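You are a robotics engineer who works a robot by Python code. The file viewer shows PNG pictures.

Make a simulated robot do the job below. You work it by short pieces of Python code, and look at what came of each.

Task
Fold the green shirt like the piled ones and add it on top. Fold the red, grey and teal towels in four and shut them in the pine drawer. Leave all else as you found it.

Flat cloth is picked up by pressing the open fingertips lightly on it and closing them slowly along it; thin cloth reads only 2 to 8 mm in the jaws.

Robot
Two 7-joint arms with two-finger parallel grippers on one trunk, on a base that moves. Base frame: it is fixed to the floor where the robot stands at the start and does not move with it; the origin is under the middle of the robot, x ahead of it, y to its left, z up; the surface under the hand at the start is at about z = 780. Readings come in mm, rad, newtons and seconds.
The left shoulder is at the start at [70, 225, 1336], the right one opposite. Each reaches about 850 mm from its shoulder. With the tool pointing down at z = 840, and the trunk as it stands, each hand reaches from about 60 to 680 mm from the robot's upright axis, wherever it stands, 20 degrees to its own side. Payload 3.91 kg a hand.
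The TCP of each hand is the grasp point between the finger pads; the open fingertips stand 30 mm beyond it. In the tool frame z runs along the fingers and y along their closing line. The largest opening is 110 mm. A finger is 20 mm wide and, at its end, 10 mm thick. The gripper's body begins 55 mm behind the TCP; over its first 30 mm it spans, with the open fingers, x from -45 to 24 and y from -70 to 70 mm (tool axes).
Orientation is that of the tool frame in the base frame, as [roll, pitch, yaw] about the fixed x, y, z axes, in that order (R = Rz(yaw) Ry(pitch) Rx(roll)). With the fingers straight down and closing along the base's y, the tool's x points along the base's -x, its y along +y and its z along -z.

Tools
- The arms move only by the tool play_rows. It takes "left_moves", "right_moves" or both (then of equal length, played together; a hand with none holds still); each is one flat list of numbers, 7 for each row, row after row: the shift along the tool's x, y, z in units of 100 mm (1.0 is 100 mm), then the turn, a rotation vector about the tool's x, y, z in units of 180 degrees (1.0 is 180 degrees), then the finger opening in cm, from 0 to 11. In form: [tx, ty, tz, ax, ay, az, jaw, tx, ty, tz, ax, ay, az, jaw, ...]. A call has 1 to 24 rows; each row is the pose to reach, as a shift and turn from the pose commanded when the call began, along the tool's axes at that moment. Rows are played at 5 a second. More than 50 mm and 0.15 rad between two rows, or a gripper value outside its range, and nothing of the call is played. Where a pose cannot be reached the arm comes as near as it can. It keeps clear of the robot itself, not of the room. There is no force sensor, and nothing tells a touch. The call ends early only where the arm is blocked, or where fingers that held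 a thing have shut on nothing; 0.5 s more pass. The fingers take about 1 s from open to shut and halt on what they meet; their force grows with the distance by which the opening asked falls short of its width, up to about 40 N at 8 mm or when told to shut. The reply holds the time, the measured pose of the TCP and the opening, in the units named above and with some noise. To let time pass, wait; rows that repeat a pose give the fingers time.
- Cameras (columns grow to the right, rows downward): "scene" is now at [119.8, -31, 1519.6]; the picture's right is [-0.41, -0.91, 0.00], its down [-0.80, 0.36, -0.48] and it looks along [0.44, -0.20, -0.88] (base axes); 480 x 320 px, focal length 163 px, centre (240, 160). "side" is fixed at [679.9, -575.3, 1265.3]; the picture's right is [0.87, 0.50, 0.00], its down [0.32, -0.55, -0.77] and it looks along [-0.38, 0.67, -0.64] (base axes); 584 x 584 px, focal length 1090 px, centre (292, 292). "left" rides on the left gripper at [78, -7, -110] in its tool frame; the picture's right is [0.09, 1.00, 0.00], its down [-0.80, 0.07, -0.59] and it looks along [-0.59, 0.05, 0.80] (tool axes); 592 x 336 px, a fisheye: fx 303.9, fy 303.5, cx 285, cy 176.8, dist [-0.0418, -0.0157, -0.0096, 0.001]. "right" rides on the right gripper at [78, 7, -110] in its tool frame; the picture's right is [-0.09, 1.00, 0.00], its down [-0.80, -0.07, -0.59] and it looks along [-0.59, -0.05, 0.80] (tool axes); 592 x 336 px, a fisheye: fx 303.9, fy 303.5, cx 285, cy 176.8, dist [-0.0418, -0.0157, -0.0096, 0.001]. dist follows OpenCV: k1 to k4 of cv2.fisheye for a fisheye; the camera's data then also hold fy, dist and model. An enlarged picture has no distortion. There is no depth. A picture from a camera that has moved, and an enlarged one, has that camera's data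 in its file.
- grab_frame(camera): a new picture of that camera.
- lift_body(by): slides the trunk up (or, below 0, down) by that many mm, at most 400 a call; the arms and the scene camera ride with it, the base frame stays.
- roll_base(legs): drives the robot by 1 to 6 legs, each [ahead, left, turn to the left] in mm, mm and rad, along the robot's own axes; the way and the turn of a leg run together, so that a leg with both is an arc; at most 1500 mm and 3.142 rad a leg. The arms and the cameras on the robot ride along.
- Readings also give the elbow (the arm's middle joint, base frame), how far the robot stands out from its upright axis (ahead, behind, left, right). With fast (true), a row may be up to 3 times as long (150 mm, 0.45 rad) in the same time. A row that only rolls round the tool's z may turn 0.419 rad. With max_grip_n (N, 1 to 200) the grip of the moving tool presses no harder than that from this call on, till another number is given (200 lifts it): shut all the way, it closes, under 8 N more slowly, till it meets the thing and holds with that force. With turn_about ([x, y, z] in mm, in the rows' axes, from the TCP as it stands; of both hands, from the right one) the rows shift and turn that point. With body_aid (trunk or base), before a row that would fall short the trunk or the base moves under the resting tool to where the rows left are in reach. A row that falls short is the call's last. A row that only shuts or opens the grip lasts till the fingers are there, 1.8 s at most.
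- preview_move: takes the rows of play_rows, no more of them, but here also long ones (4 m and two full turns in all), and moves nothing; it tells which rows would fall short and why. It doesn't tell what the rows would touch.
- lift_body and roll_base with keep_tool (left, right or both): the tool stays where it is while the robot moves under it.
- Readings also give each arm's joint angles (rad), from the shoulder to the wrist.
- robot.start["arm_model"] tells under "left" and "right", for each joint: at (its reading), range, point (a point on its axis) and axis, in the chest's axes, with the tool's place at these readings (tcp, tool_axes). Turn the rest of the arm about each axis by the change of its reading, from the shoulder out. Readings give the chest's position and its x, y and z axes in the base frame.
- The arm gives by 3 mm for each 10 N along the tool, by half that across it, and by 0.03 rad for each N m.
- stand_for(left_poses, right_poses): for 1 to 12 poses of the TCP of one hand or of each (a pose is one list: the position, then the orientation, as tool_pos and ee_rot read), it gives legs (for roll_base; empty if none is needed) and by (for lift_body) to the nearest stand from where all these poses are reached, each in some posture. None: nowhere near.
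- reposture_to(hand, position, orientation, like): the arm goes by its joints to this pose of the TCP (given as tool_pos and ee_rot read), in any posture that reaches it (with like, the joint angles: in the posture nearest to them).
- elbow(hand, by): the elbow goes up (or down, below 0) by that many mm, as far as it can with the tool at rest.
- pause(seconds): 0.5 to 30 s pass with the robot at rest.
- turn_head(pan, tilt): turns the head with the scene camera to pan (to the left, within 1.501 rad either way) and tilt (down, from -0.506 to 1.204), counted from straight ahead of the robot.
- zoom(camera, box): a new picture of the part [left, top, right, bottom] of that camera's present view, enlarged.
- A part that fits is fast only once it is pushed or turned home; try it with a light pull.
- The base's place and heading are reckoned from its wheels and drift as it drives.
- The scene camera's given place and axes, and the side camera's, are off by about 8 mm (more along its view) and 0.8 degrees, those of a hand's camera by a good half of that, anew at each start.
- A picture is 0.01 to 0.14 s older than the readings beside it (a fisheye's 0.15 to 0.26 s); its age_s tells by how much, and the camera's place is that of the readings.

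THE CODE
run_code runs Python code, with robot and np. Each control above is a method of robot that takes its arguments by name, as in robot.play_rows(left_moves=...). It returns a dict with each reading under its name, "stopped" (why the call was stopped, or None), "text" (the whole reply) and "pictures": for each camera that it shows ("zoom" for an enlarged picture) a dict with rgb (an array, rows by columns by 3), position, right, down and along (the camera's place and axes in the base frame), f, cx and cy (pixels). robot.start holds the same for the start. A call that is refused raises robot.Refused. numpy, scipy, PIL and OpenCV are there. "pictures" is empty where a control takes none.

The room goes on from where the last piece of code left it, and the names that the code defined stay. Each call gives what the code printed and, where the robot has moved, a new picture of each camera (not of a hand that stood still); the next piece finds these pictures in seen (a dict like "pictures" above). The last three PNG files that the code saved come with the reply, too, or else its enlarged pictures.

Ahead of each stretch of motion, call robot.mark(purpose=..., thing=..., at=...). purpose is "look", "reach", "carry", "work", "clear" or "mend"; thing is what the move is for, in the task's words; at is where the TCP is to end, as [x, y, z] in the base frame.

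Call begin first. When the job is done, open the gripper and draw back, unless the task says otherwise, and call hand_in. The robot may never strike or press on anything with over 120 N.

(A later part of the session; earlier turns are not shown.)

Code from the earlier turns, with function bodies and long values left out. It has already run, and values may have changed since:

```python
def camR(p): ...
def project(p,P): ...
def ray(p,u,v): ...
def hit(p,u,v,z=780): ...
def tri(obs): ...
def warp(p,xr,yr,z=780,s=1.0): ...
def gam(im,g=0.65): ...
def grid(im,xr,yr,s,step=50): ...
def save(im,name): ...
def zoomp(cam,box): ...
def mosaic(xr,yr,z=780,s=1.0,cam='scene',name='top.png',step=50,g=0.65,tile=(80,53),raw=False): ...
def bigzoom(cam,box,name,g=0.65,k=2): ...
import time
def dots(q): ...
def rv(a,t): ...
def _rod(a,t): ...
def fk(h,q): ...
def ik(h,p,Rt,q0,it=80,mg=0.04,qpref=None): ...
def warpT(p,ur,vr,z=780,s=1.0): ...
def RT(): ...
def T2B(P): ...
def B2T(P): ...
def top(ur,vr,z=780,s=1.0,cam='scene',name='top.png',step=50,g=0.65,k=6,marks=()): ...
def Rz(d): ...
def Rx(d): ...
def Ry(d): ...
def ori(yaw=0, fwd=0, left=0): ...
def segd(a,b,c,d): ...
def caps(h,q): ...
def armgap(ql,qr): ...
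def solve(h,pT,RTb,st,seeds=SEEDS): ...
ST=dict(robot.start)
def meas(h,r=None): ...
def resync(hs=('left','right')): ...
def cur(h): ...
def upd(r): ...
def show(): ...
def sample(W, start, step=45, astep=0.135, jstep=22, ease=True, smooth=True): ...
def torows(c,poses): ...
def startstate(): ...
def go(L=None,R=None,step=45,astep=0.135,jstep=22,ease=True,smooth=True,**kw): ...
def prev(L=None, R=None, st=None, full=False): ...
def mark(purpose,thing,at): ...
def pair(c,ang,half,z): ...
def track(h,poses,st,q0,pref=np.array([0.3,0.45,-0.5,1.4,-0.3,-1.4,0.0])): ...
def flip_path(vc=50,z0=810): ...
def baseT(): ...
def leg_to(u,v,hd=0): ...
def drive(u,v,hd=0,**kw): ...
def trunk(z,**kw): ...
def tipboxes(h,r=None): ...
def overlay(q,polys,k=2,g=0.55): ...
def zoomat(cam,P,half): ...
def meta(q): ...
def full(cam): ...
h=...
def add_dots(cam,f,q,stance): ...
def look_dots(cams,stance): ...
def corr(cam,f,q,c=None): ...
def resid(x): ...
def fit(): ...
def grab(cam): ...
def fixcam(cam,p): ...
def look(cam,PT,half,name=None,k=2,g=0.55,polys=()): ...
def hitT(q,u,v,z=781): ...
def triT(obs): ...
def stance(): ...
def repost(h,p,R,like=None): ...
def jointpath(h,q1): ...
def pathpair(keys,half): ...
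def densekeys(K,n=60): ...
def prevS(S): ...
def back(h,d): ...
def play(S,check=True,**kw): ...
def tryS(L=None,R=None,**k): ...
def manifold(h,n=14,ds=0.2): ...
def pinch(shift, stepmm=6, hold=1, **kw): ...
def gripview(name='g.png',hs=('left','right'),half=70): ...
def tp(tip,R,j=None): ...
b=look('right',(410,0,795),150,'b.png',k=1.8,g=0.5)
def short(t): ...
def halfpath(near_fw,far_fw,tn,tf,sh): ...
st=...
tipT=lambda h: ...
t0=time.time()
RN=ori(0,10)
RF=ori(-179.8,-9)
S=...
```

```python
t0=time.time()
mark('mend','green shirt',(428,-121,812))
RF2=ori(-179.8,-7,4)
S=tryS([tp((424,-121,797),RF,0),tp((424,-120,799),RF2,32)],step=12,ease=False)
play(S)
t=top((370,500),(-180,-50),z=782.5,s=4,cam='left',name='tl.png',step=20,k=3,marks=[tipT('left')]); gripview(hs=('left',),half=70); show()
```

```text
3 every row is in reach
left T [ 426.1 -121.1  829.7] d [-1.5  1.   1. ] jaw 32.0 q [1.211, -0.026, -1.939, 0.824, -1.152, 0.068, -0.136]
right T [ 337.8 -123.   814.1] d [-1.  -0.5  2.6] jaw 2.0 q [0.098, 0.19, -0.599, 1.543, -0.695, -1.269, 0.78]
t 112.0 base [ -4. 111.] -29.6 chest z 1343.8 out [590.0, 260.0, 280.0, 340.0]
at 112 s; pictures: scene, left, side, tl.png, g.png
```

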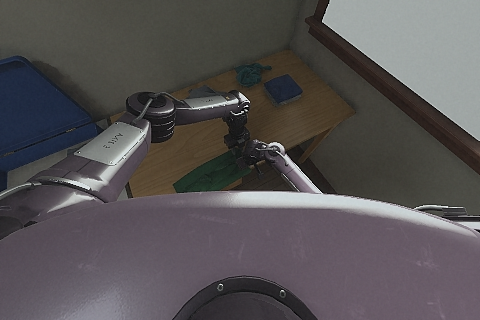

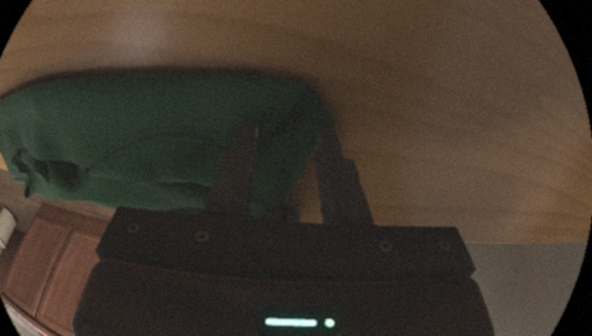

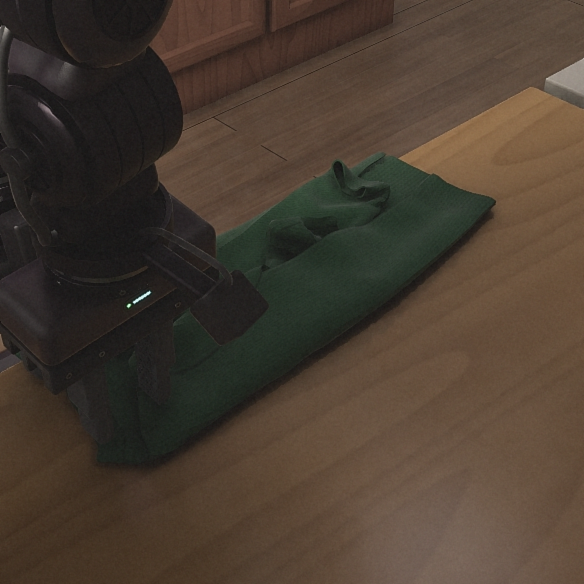

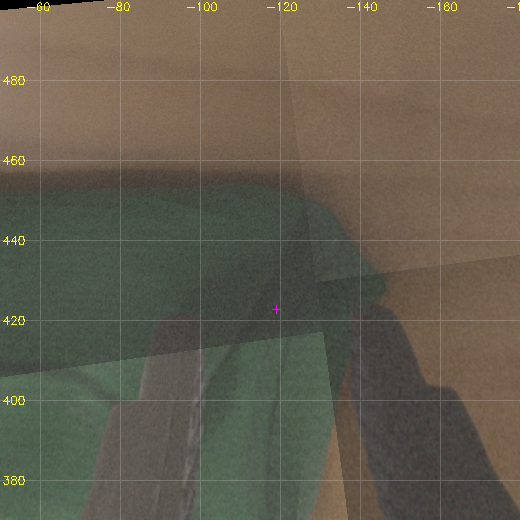

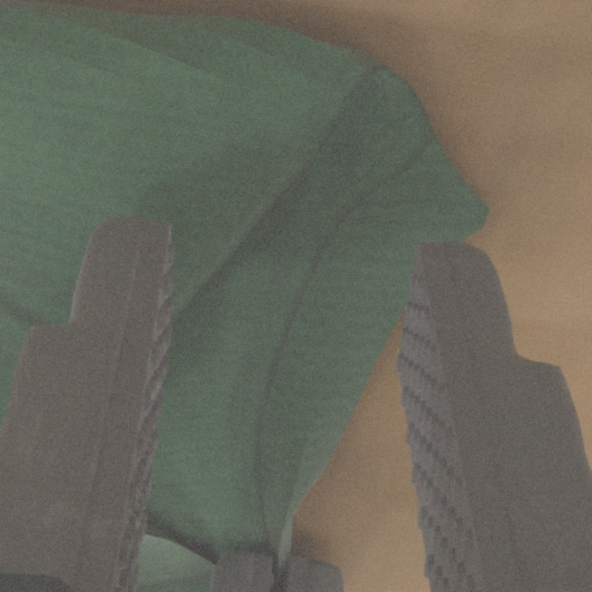

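```python
t0=time.time()
RF2=ori(-179.8,-7,5)
S=tryS([tp((423.5,-122.5,790),RF2,32),tp((423.5,-122.5,781.5),RF2,32)],step=10,ease=False)
play(S); print(tipT('left'))
pinch({'left':(0,7,0.0)},stepmm=5.5); show(); print(time.time()-t0)
gripview(half=55)
```

```text
2 every row is in reach
[ 422.36 -123.51  784.52]
left T [ 425.8 -119.5  814.2] d [-1.4 -1.4  3. ] jaw 5.5 q [1.176, -0.072, -1.965, 0.731, -1.14, 0.089, -0.169]
right T [ 337.6 -123.   814.1] d [-1.2 -0.5  2.6] jaw 2.0 q [0.099, 0.19, -0.599, 1.541, -0.695, -1.267, 0.778]
t 115.0 base [ -4. 111.] -29.6 chest z 1343.8 out [590.0, 260.0, 280.0, 340.0]
52.67109775543213
at 115 s; pictures: scene, left, side, g.png
```

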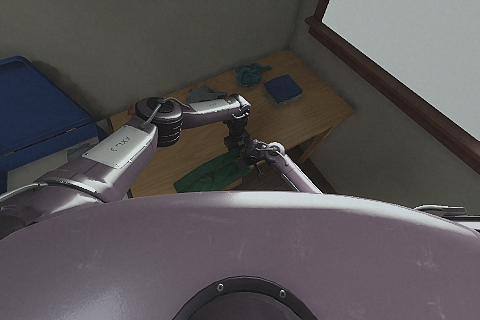

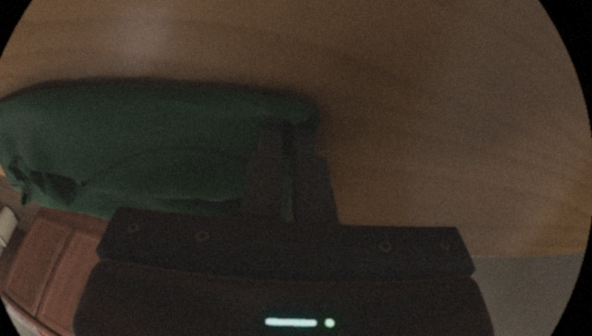

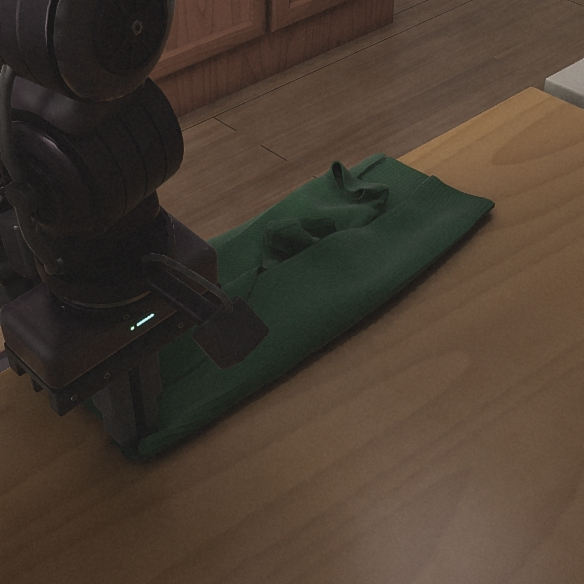

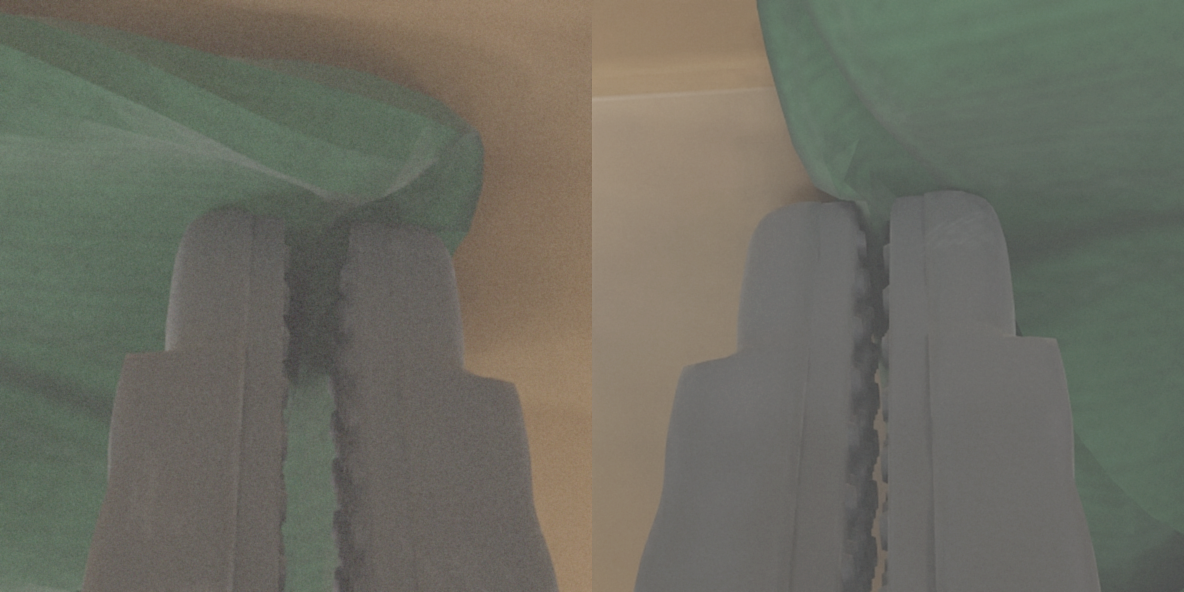

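```python
t0=time.time()
mark('work','green shirt',(344,215,832))
S=tryS([tp((424,-108,812),ori(-179.8,-8,3)),tp((425,-85,862),ori(-179.8,-10,-3)),tp((426,-36,900),ori(-179.8,-10,-10))],
       [tp((344,-112,812),ori(0,11,0)),tp((344,-89,862),ori(0,13,-4)),tp((345,-40,900),ori(0,13,-10))],step=28)
play(S); show()
b,h=baseT(); print(ST['left_gripper_width'],ST['right_gripper_width'])
st=(b[0],b[1]+165,h,ST['chest position'][2])
for tn in (35,25):
  print(tn,short(prev([tp((426,129,900),ori(-179.8,-10,-10)),tp((426,182,860),ori(-179.8,-10,-25)),tp((426,204,808),ori(-179.8,-10,-35))],[tp((345,125,900),ori(0,13,-10)),tp((345,178,860),ori(0,13,-0.7*tn)),tp((345,200,808),ori(0,13,-tn))],st)))
print(time.time()-t0)
```

```text
7 every row is in reach
STOPPED/SHORT 61.78566640577968 stopped in row 5 (left hand): the held thing left the tool; the commanded pose is now the measured one time: 116.8
left_tool_pos: [386.6, -202.8, 894.0]
left_ee_rot: [3.081, 0.175, -0.307]
left_gripper_width: 0.0
left_joint angles: [1.323, 0.335, -1.838, 1.337, -1.124, 0.026, -0.054]
left_elbow: [492.0, 59.0, 1268.0]
right_tool_pos: [296.4, -180.2, 893.6]
right_ee_rot: [-3.067, 0.229, 2.862]
right_gripper_width: 2.0
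right_joint angles: [0.047, 0.14, -0.634, 1.794, -0.719, -1.513, 0.841]
right_elbow: [-87.0, -143.0, 1046.0]
left joints allow a turn about the tool's z of: [3.316, -3.316]
right joints allow a turn about the tool's z of: [4.014, -4.538]
trunk travel left (down, up): [-839.0, 101.0]
robot x, y, heading: [28.3, 106.9, -0.813]
stands out: [570.0, 260.0, 380.0, 320.0]
chest position: [33.9, 100.8, 1343.5]
chest axes: [[0.6842, -0.7293, -0.0039], [0.7293, 0.6842, 0.0], [0.0027, -0.0029, 1.0]]
head pan, tilt: [0.0, 1.152]
stopped in row 5 (left hand): the held thing left the tool; the commanded pose is now the measured one
Traceback (most recent call last):
  File "code62", line 6, in <module>
    play(S); show()
    ~~~~^^^
  File "code36", line 7, in play
    return _play(S,**kw)
  File "code8", line 61, in play
    print('STOPPED/SHORT',err,r['stopped'],r['text']); resync(list(S)); raise RuntimeError('stopped')
                                                                        ^^^^^^^^^^^^^^^^^^^^^^^^^^^^^
RuntimeError: stopped
at 117 s; pictures: scene, right, left, side
```

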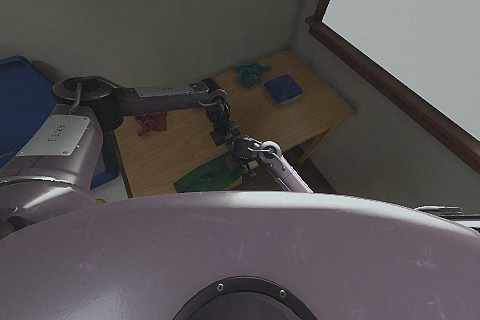

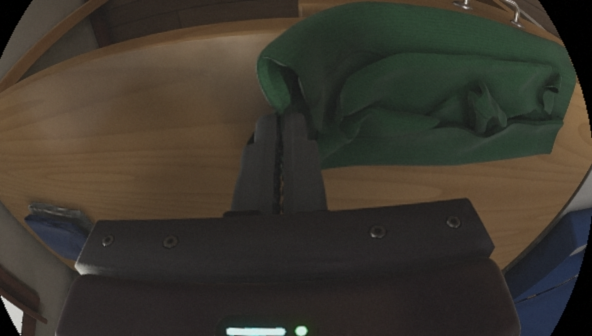

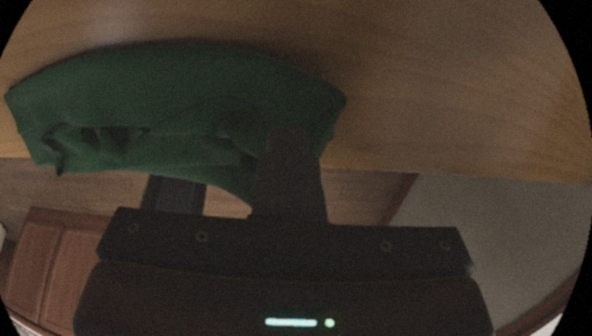

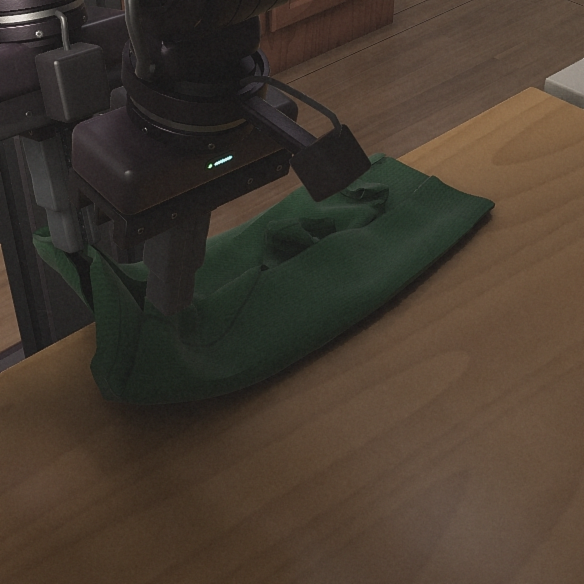

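```python
show(); print(tipT('left'),tipT('right'))
a=look('side',(400,-100,830),110,'a.png',k=1.7,g=0.45); b=look('left',(415,-110,825),90,'b.png',k=1.7,g=0.45); c=look('scene',(400,-100,830),16,'c.png',k=2,g=0.45)
```

```text
left T [429.  -80.9 894. ] d [0. 0. 0.] jaw 0.0 q [1.323, 0.335, -1.838, 1.337, -1.124, 0.026, -0.054]
right T [336.1 -85.7 893.6] d [0. 0. 0.] jaw 2.0 q [0.047, 0.14, -0.634, 1.794, -0.719, -1.513, 0.841]
t 116.8 base [ -4. 111.] -29.6 chest z 1343.5 out [570.0, 260.0, 380.0, 320.0]
[423.77 -82.67 864.51] [342.96 -87.79 864.46]
at 117 s; pictures: a.png, b.png, c.png
```

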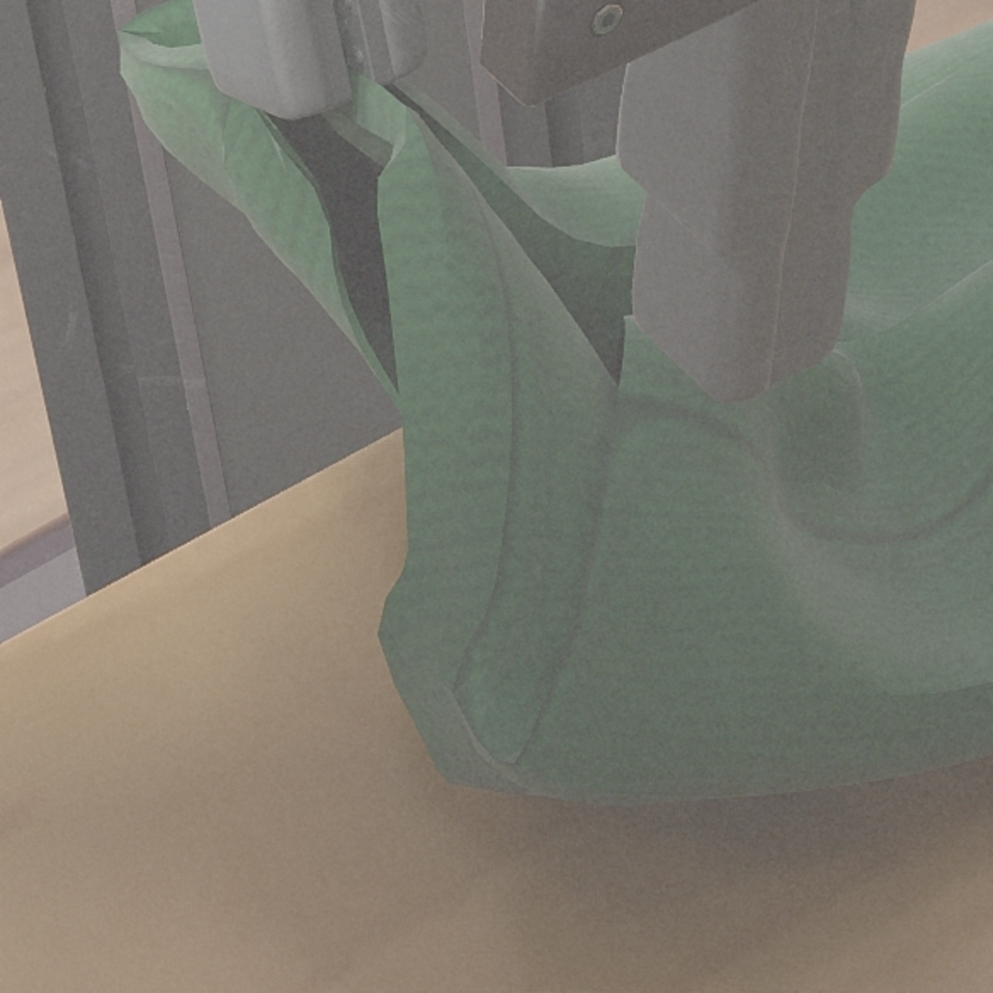

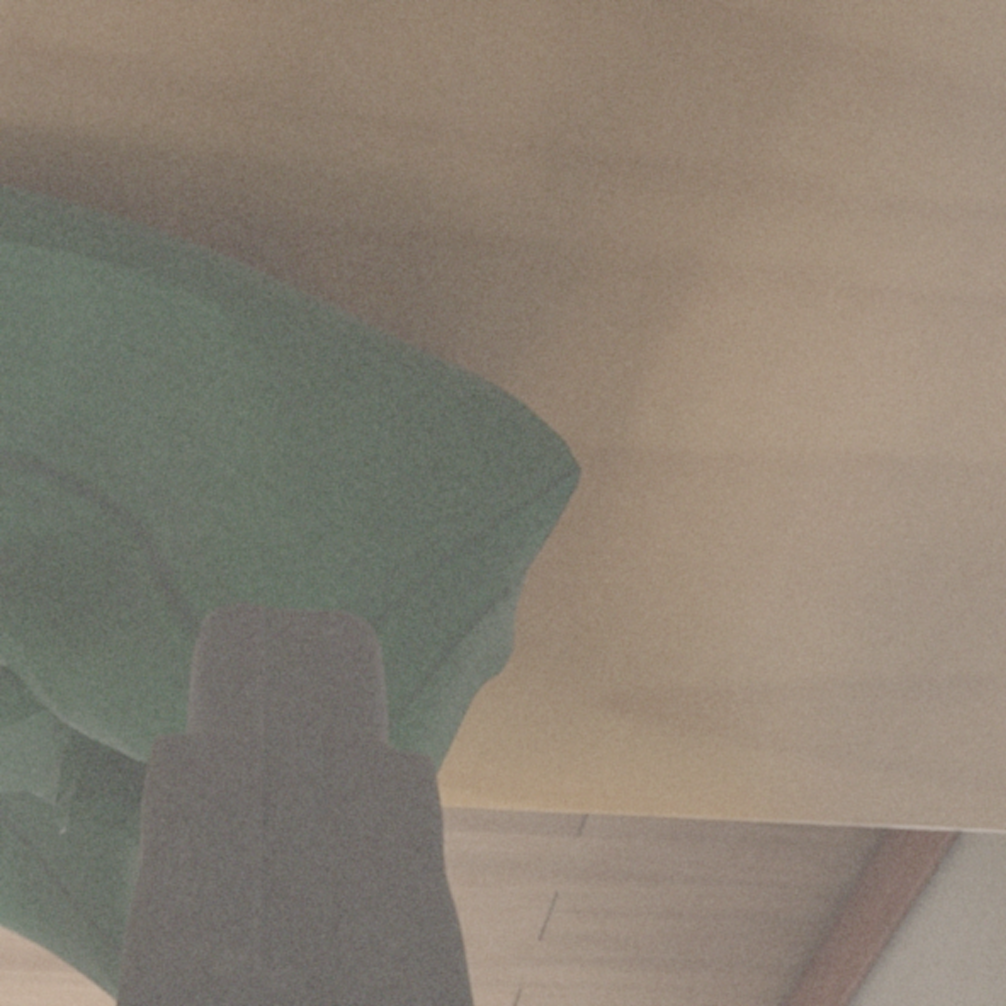

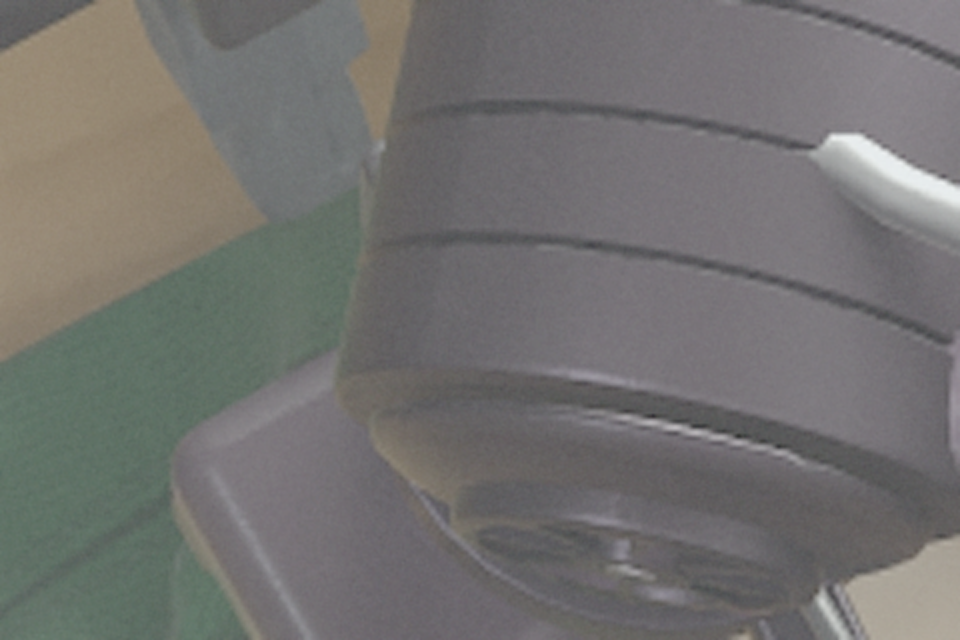

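```python
print('shoulder',triT([(a,515,762),(b,572,470)]),'collar tip',triT([(a,380,630),(b,505,665)]),'seam on flap',triT([(a,615,410),(b,215,640)]),'armhole',triT([(a,800,535),(b,140,520)]))
d=look('right',(400,-100,830),60,'d.png',k=1.5,g=0.45)
print('base check',stance())
```

```text
shoulder (array([ 430.9, -122.9,  821.1]), array([2.1, 2.1])) collar tip (array([ 397.7, -120.5,  820.7]), array([2.9, 2.9])) seam on flap (array([398. , -77. , 827.2]), array([2.9, 2.9])) armhole (array([414.2, -64.3, 812.3]), array([2.4, 2.4]))
base check (np.float64(-4.191110641106655), np.float64(110.50309765610196), np.float64(-29.581468744135925), 1343.5)
at 117 s; pictures: d.png
```

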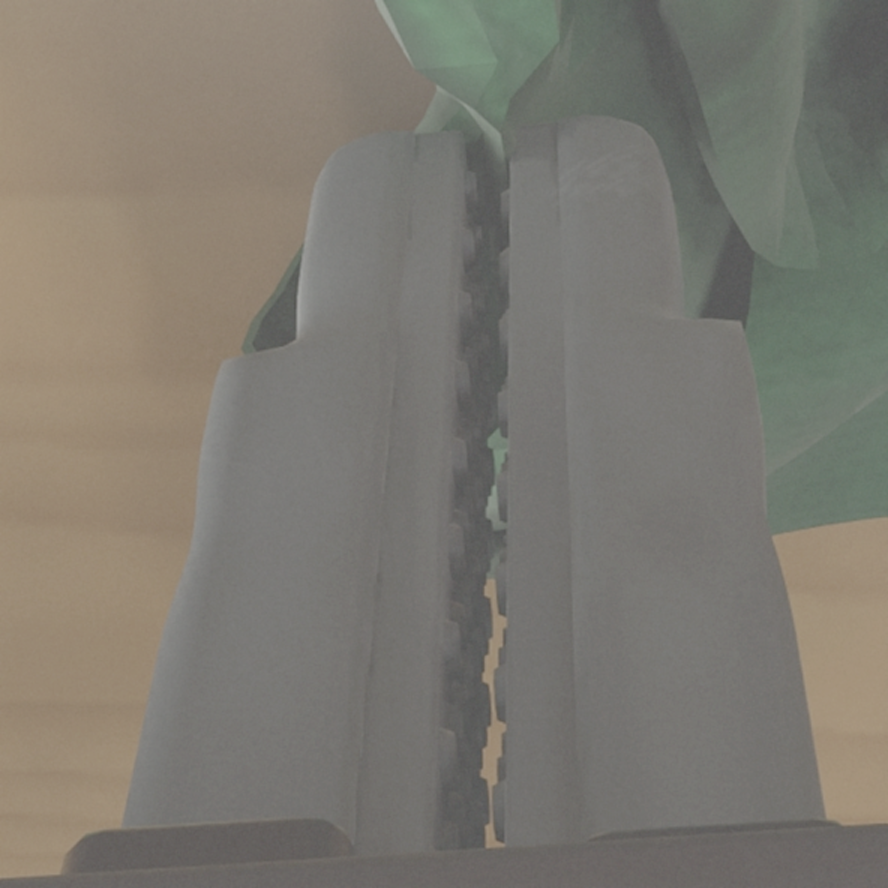

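```python
t0=time.time()
mark('mend','green shirt',(430,-60,900))
S=tryS([tp((440,-75,890),ori(-179.8,-14,0),35),tp((445,-62,905),ori(-179.8,-16,4),56)],[tp((345,-68,888),ori(0,14,-6)),tp((347,-30,912),ori(0,16,-8))],step=20)
play(S); show(); print(time.time()-t0)
a=look('side',(400,-60,860),120,'a.png',k=1.7,g=0.45); b=look('left',(410,-70,855),100,'b.png',k=1.7,g=0.45)
```

```text
6 every row is in reach
left T [452.7 -64.  933.3] d [-0.6 -0.  -0.5] jaw 56.2 q [1.459, 0.264, -1.936, 1.208, -1.257, 0.302, -0.084]
right T [339.  -25.7 940.5] d [ 0.3  0.3 -0.1] jaw 2.0 q [0.127, 0.103, -0.848, 1.864, -0.66, -1.665, 0.969]
t 119.2 base [ -4. 111.] -29.6 chest z 1344.3 out [600.0, 260.0, 360.0, 310.0]
38.94197630882263
at 119 s; pictures: scene, right, left, side, a.png, b.png
```

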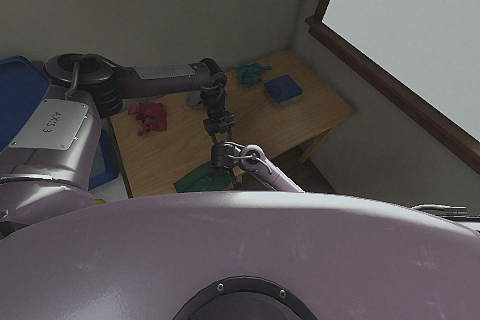

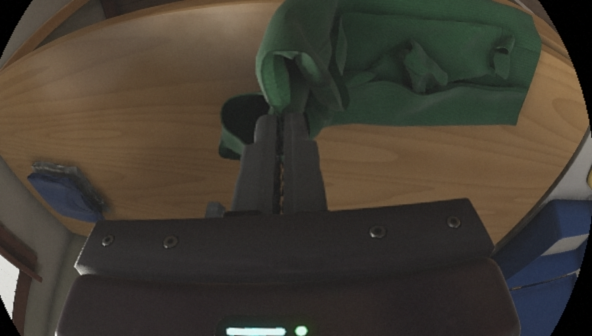

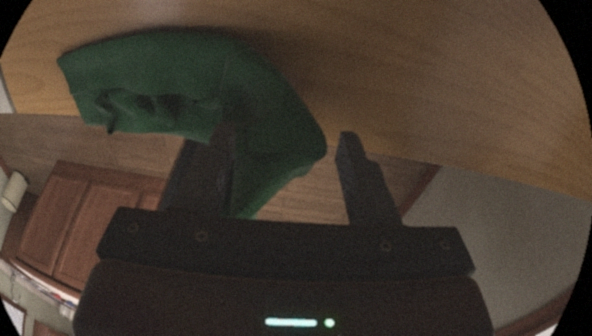

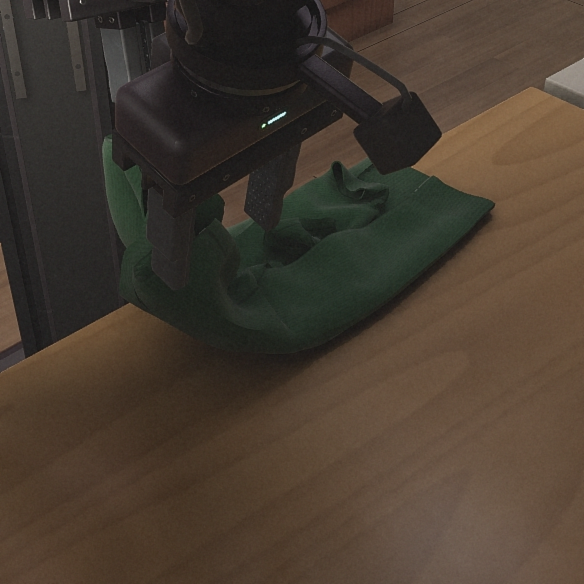

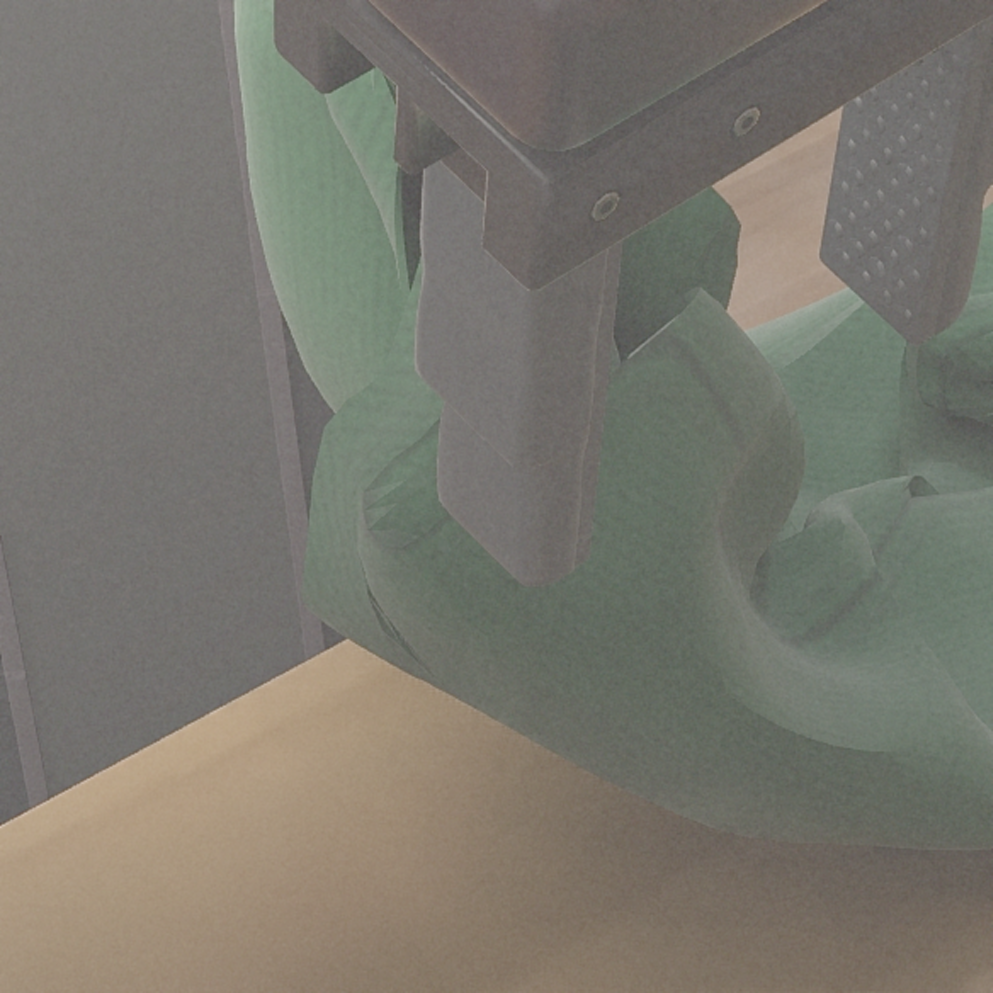

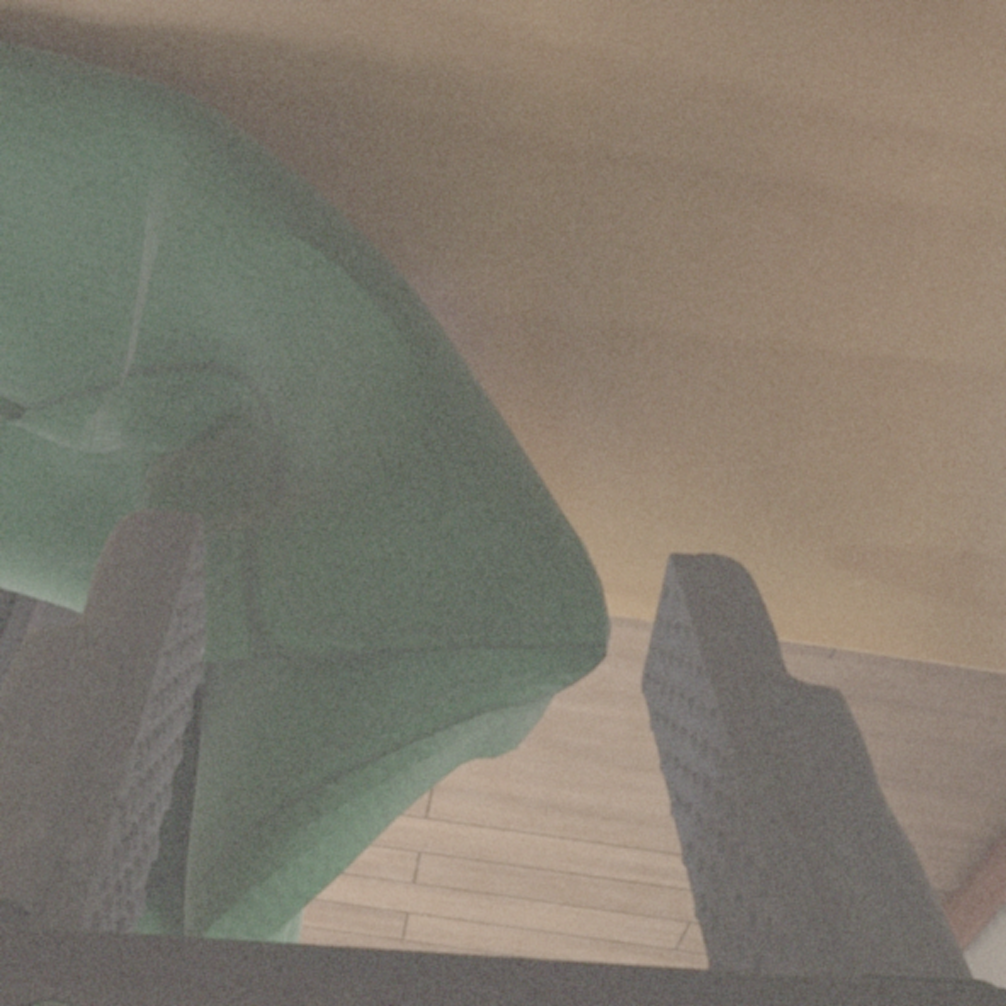

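```python
for n,x,y in[('shoulder',(366,525),(603,648)),('seam',(672,340),(270,652)),('collar tip',(305,600),(505,752)),('flap corner',(698,290),(208,662)),('armhole bend',(722,500),(268,470))]: print(n,triT([(a,*x),(b,*y)]))
print(tipT('left'),tipT('right'))
d=look('right',(390,-70,860),110,'d.png',k=1.7,g=0.45)
e=look('scene',(390,-50,860),22,'e.png',k=2,g=0.45)
```

```text
shoulder (array([412. , -89.9, 877.4]), array([0.8, 0.8]))
seam (array([414.8, -38.8, 886.8]), array([1.4, 1.4]))
collar tip (array([375.8, -81.8, 854.5]), array([13., 13.]))
flap corner (array([409.3, -28.9, 886.7]), array([0.6, 0.6]))
armhole bend (array([418.5, -32.7, 853.9]), array([1.2, 1.2]))
[444.45 -61.99 904.53] [347.32 -29.68 911.94]
at 119 s; pictures: d.png, e.png
```

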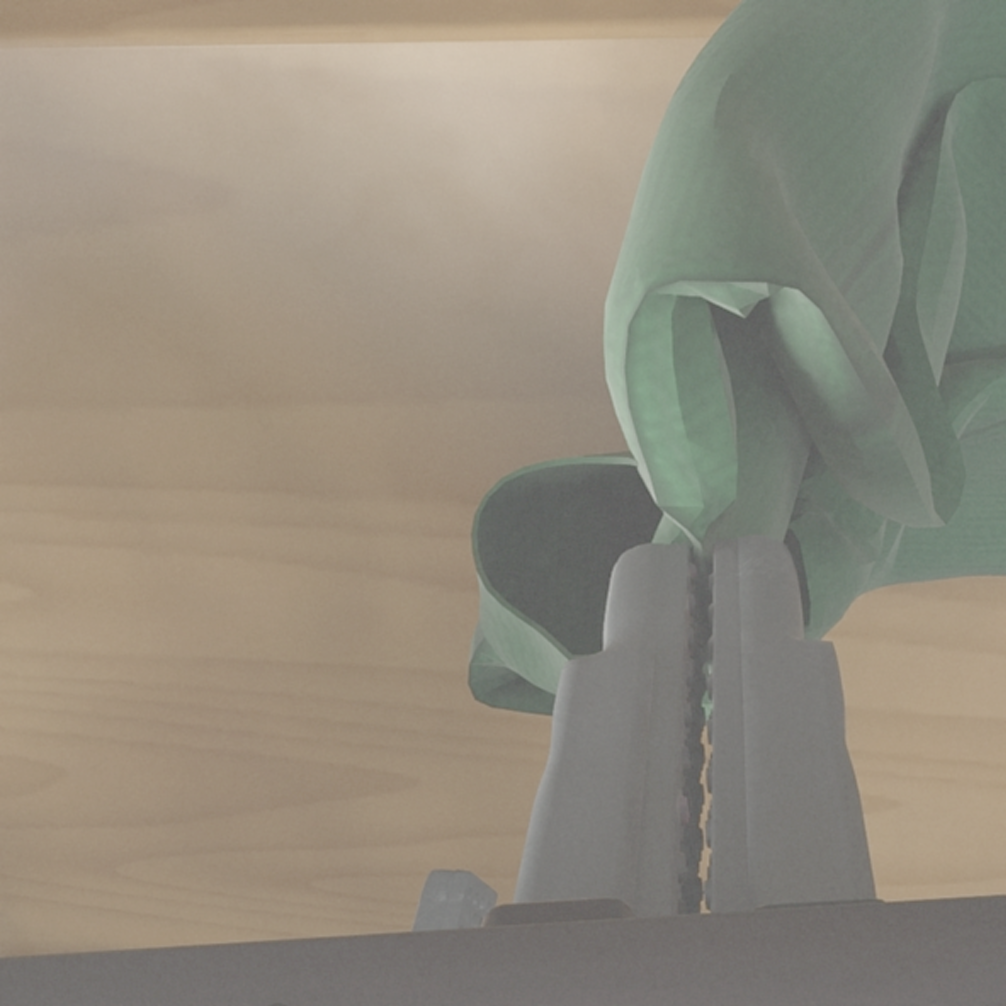

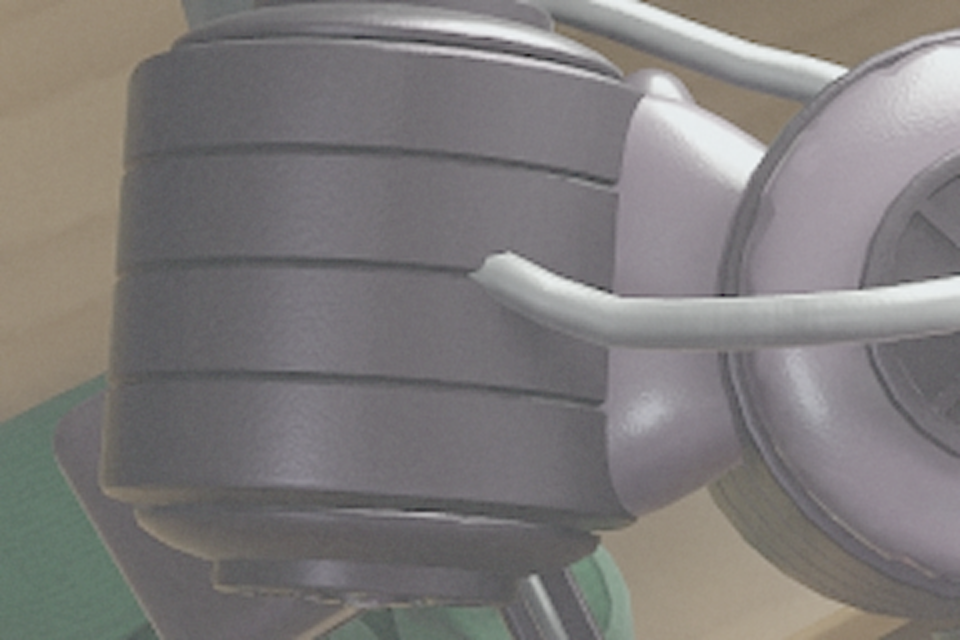

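```python
t0=time.time()
RG=ori(-243,-20,14)
tipG=np.array([403,-71,857.]); ax=RG[:,2]
S=tryS([tp((435,-72,912),ori(-210,-18,8),54),tp(tipG-50*ax,RG,52),tp(tipG,RG,52)],step=20)
play(S); show(); print(time.time()-t0)
a=look('side',(400,-70,865),100,'a.png',k=1.5,g=0.45); b=look('left',tipT('left'),90,'b.png',k=1.5,g=0.45)
```

```text
12 every row is in reach
left T [412.6 -79.1 884.2] d [-0.7 -1.3 -0.2] jaw 52.6 q [1.428, -0.049, -2.236, 0.942, -1.182, 0.593, -1.087]
right T [338.8 -26.1 940.5] d [ 0.1 -0.1 -0.1] jaw 2.0 q [0.127, 0.103, -0.848, 1.864, -0.66, -1.665, 0.969]
t 122.6 base [ -4. 111.] -29.6 chest z 1344.3 out [590.0, 260.0, 290.0, 310.0]
50.6166467666626
at 124 s; pictures: scene, left, side, a.png, b.png
```

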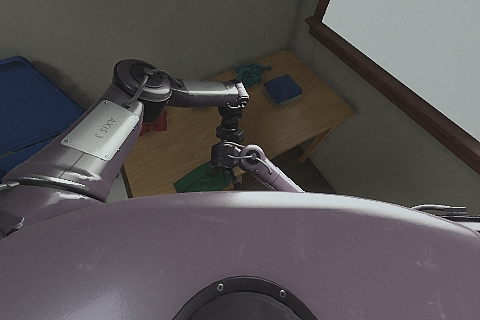

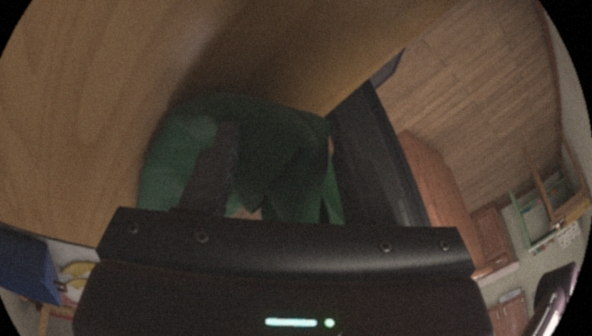

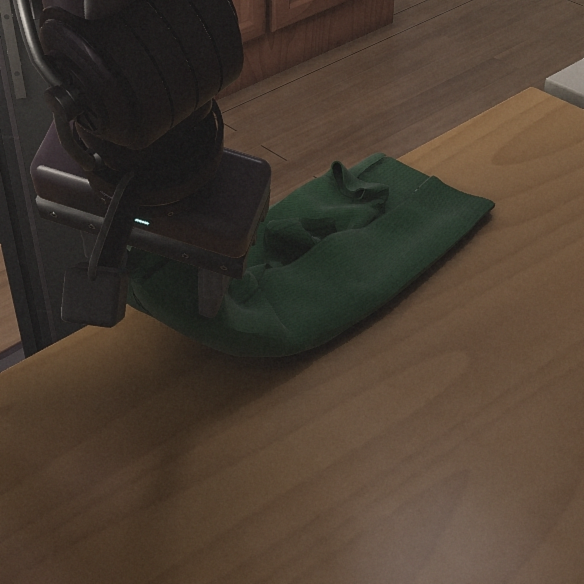

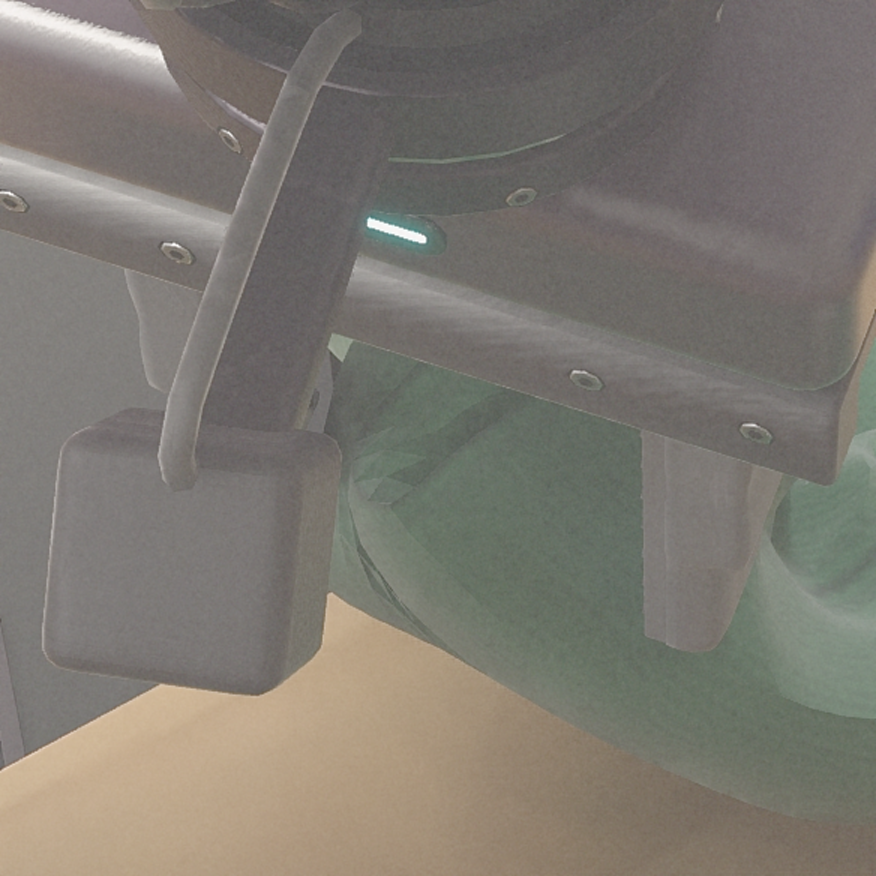

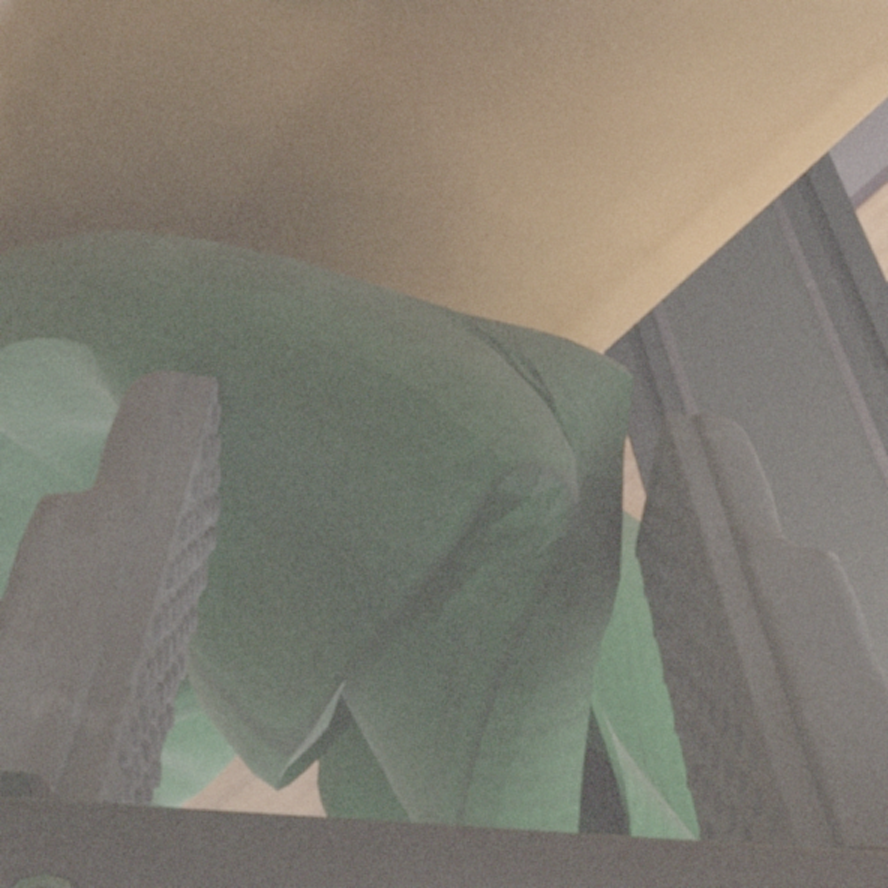

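```python
t0=time.time()
pinch({'left':cur('left')[1][:,0]*6},stepmm=14); print(ST['left_gripper_width'])
assert ST['left_gripper_width']>3
mark('work','green shirt',(344,215,832))
S=tryS([tp((425,-52,876),ori(-210,-14,4)),tp((440,-22,888),ori(-179.8,-10,-8))],[tp((346,-29,911),ori(0,15,-8)),tp((345,-28,908),ori(0,14,-8))],step=14)
play(S); show(); print(time.time()-t0)
a=look('side',(400,-20,865),130,'a.png',k=1.5,g=0.45); gripview(half=120)
```

```text
3.5
10 every row is in reach
left T [445.2 -17.5 917.5] d [-0.   0.4  0.2] jaw 3.5 q [1.408, 0.611, -1.902, 1.613, -1.021, 0.033, -0.075]
right T [337.9 -23.7 937. ] d [0.2 0.2 0.2] jaw 2.0 q [0.117, 0.077, -0.836, 1.841, -0.656, -1.695, 0.951]
t 133.9 base [ -4. 111.] -29.6 chest z 1344.0 out [550.0, 260.0, 460.0, 300.0]
176.81080079078674
at 134 s; pictures: scene, right, left, side, a.png, g.png
```

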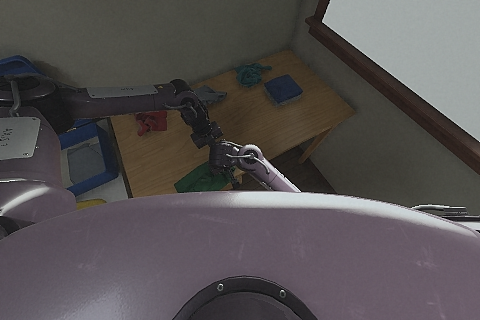

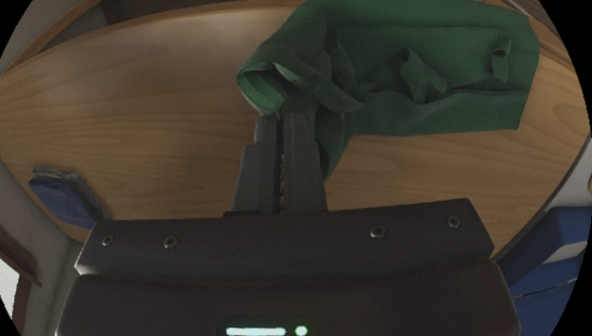

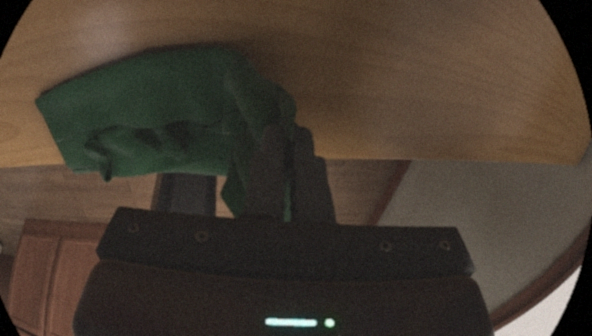

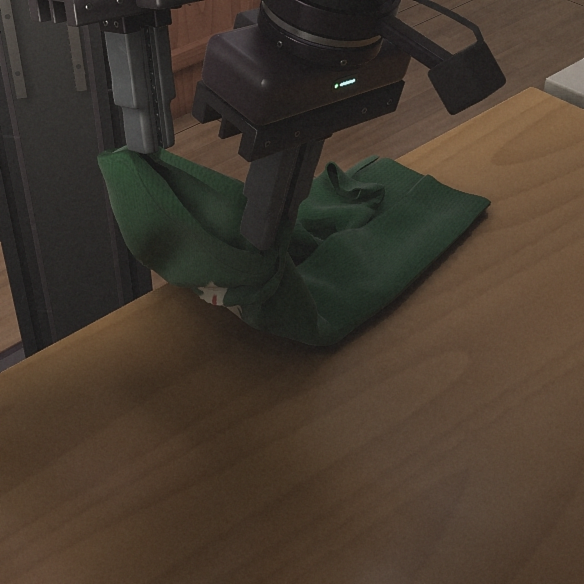

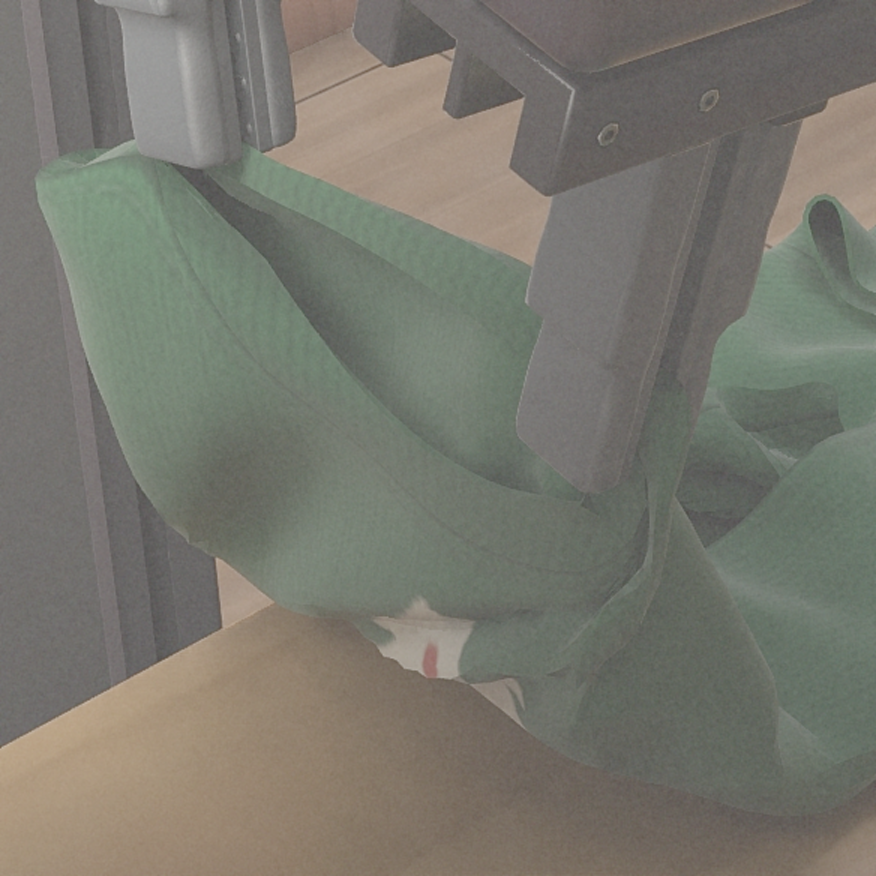

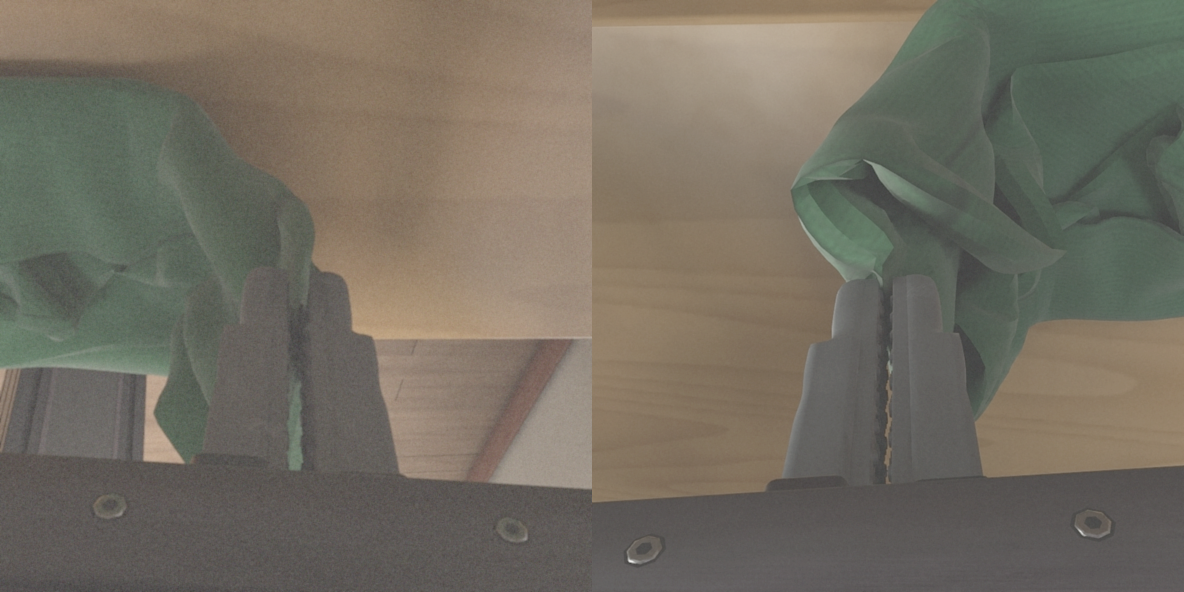

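```python
t0=time.time()
S=tryS([tp((444,2,920),ori(-179.8,-10,-10))],[tp((347,-2,926),ori(0,16,-10))],step=14)
play(S); show()
a=look('side',(400,10,865),150,'a.png',k=1.5,g=0.45)
b,h=baseT(); st=(b[0],b[1]+110,h,ST['chest position'][2])
for tn in (35,25,15):
  print(tn,short(prev([tp((444,112,920),ori(-179.8,-10,-10)),tp((444,175,865),ori(-179.8,-10,-28)),tp((444,198,806),ori(-179.8,-10,-42))],[tp((347,108,926),ori(0,16,-10)),tp((347,175,868),ori(0,16,-0.7*tn)),tp((347,200,808),ori(0,16,-tn))],st)))
print(time.time()-t0)
```

```text
4 every row is in reach
left T [448.7   7.  948.6] d [-0.5 -0.1 -0.5] jaw 3.5 q [1.459, 0.742, -1.88, 1.744, -1.045, 0.04, -0.087]
right T [338.9   2.4 954.6] d [ 0.2 -0.6  0.2] jaw 2.0 q [0.164, 0.052, -0.934, 1.85, -0.634, -1.745, 1.011]
t 135.2 base [ -4. 111.] -29.6 chest z 1344.0 out [540.0, 260.0, 490.0, 300.0]
35 right: row 3 (row 3: the arm would meet the robot's body
25 right: row 3 (row 3: the arm would meet the robot's body
15 OK
34.62385416030884
at 136 s; pictures: scene, right, left, side, a.png
```

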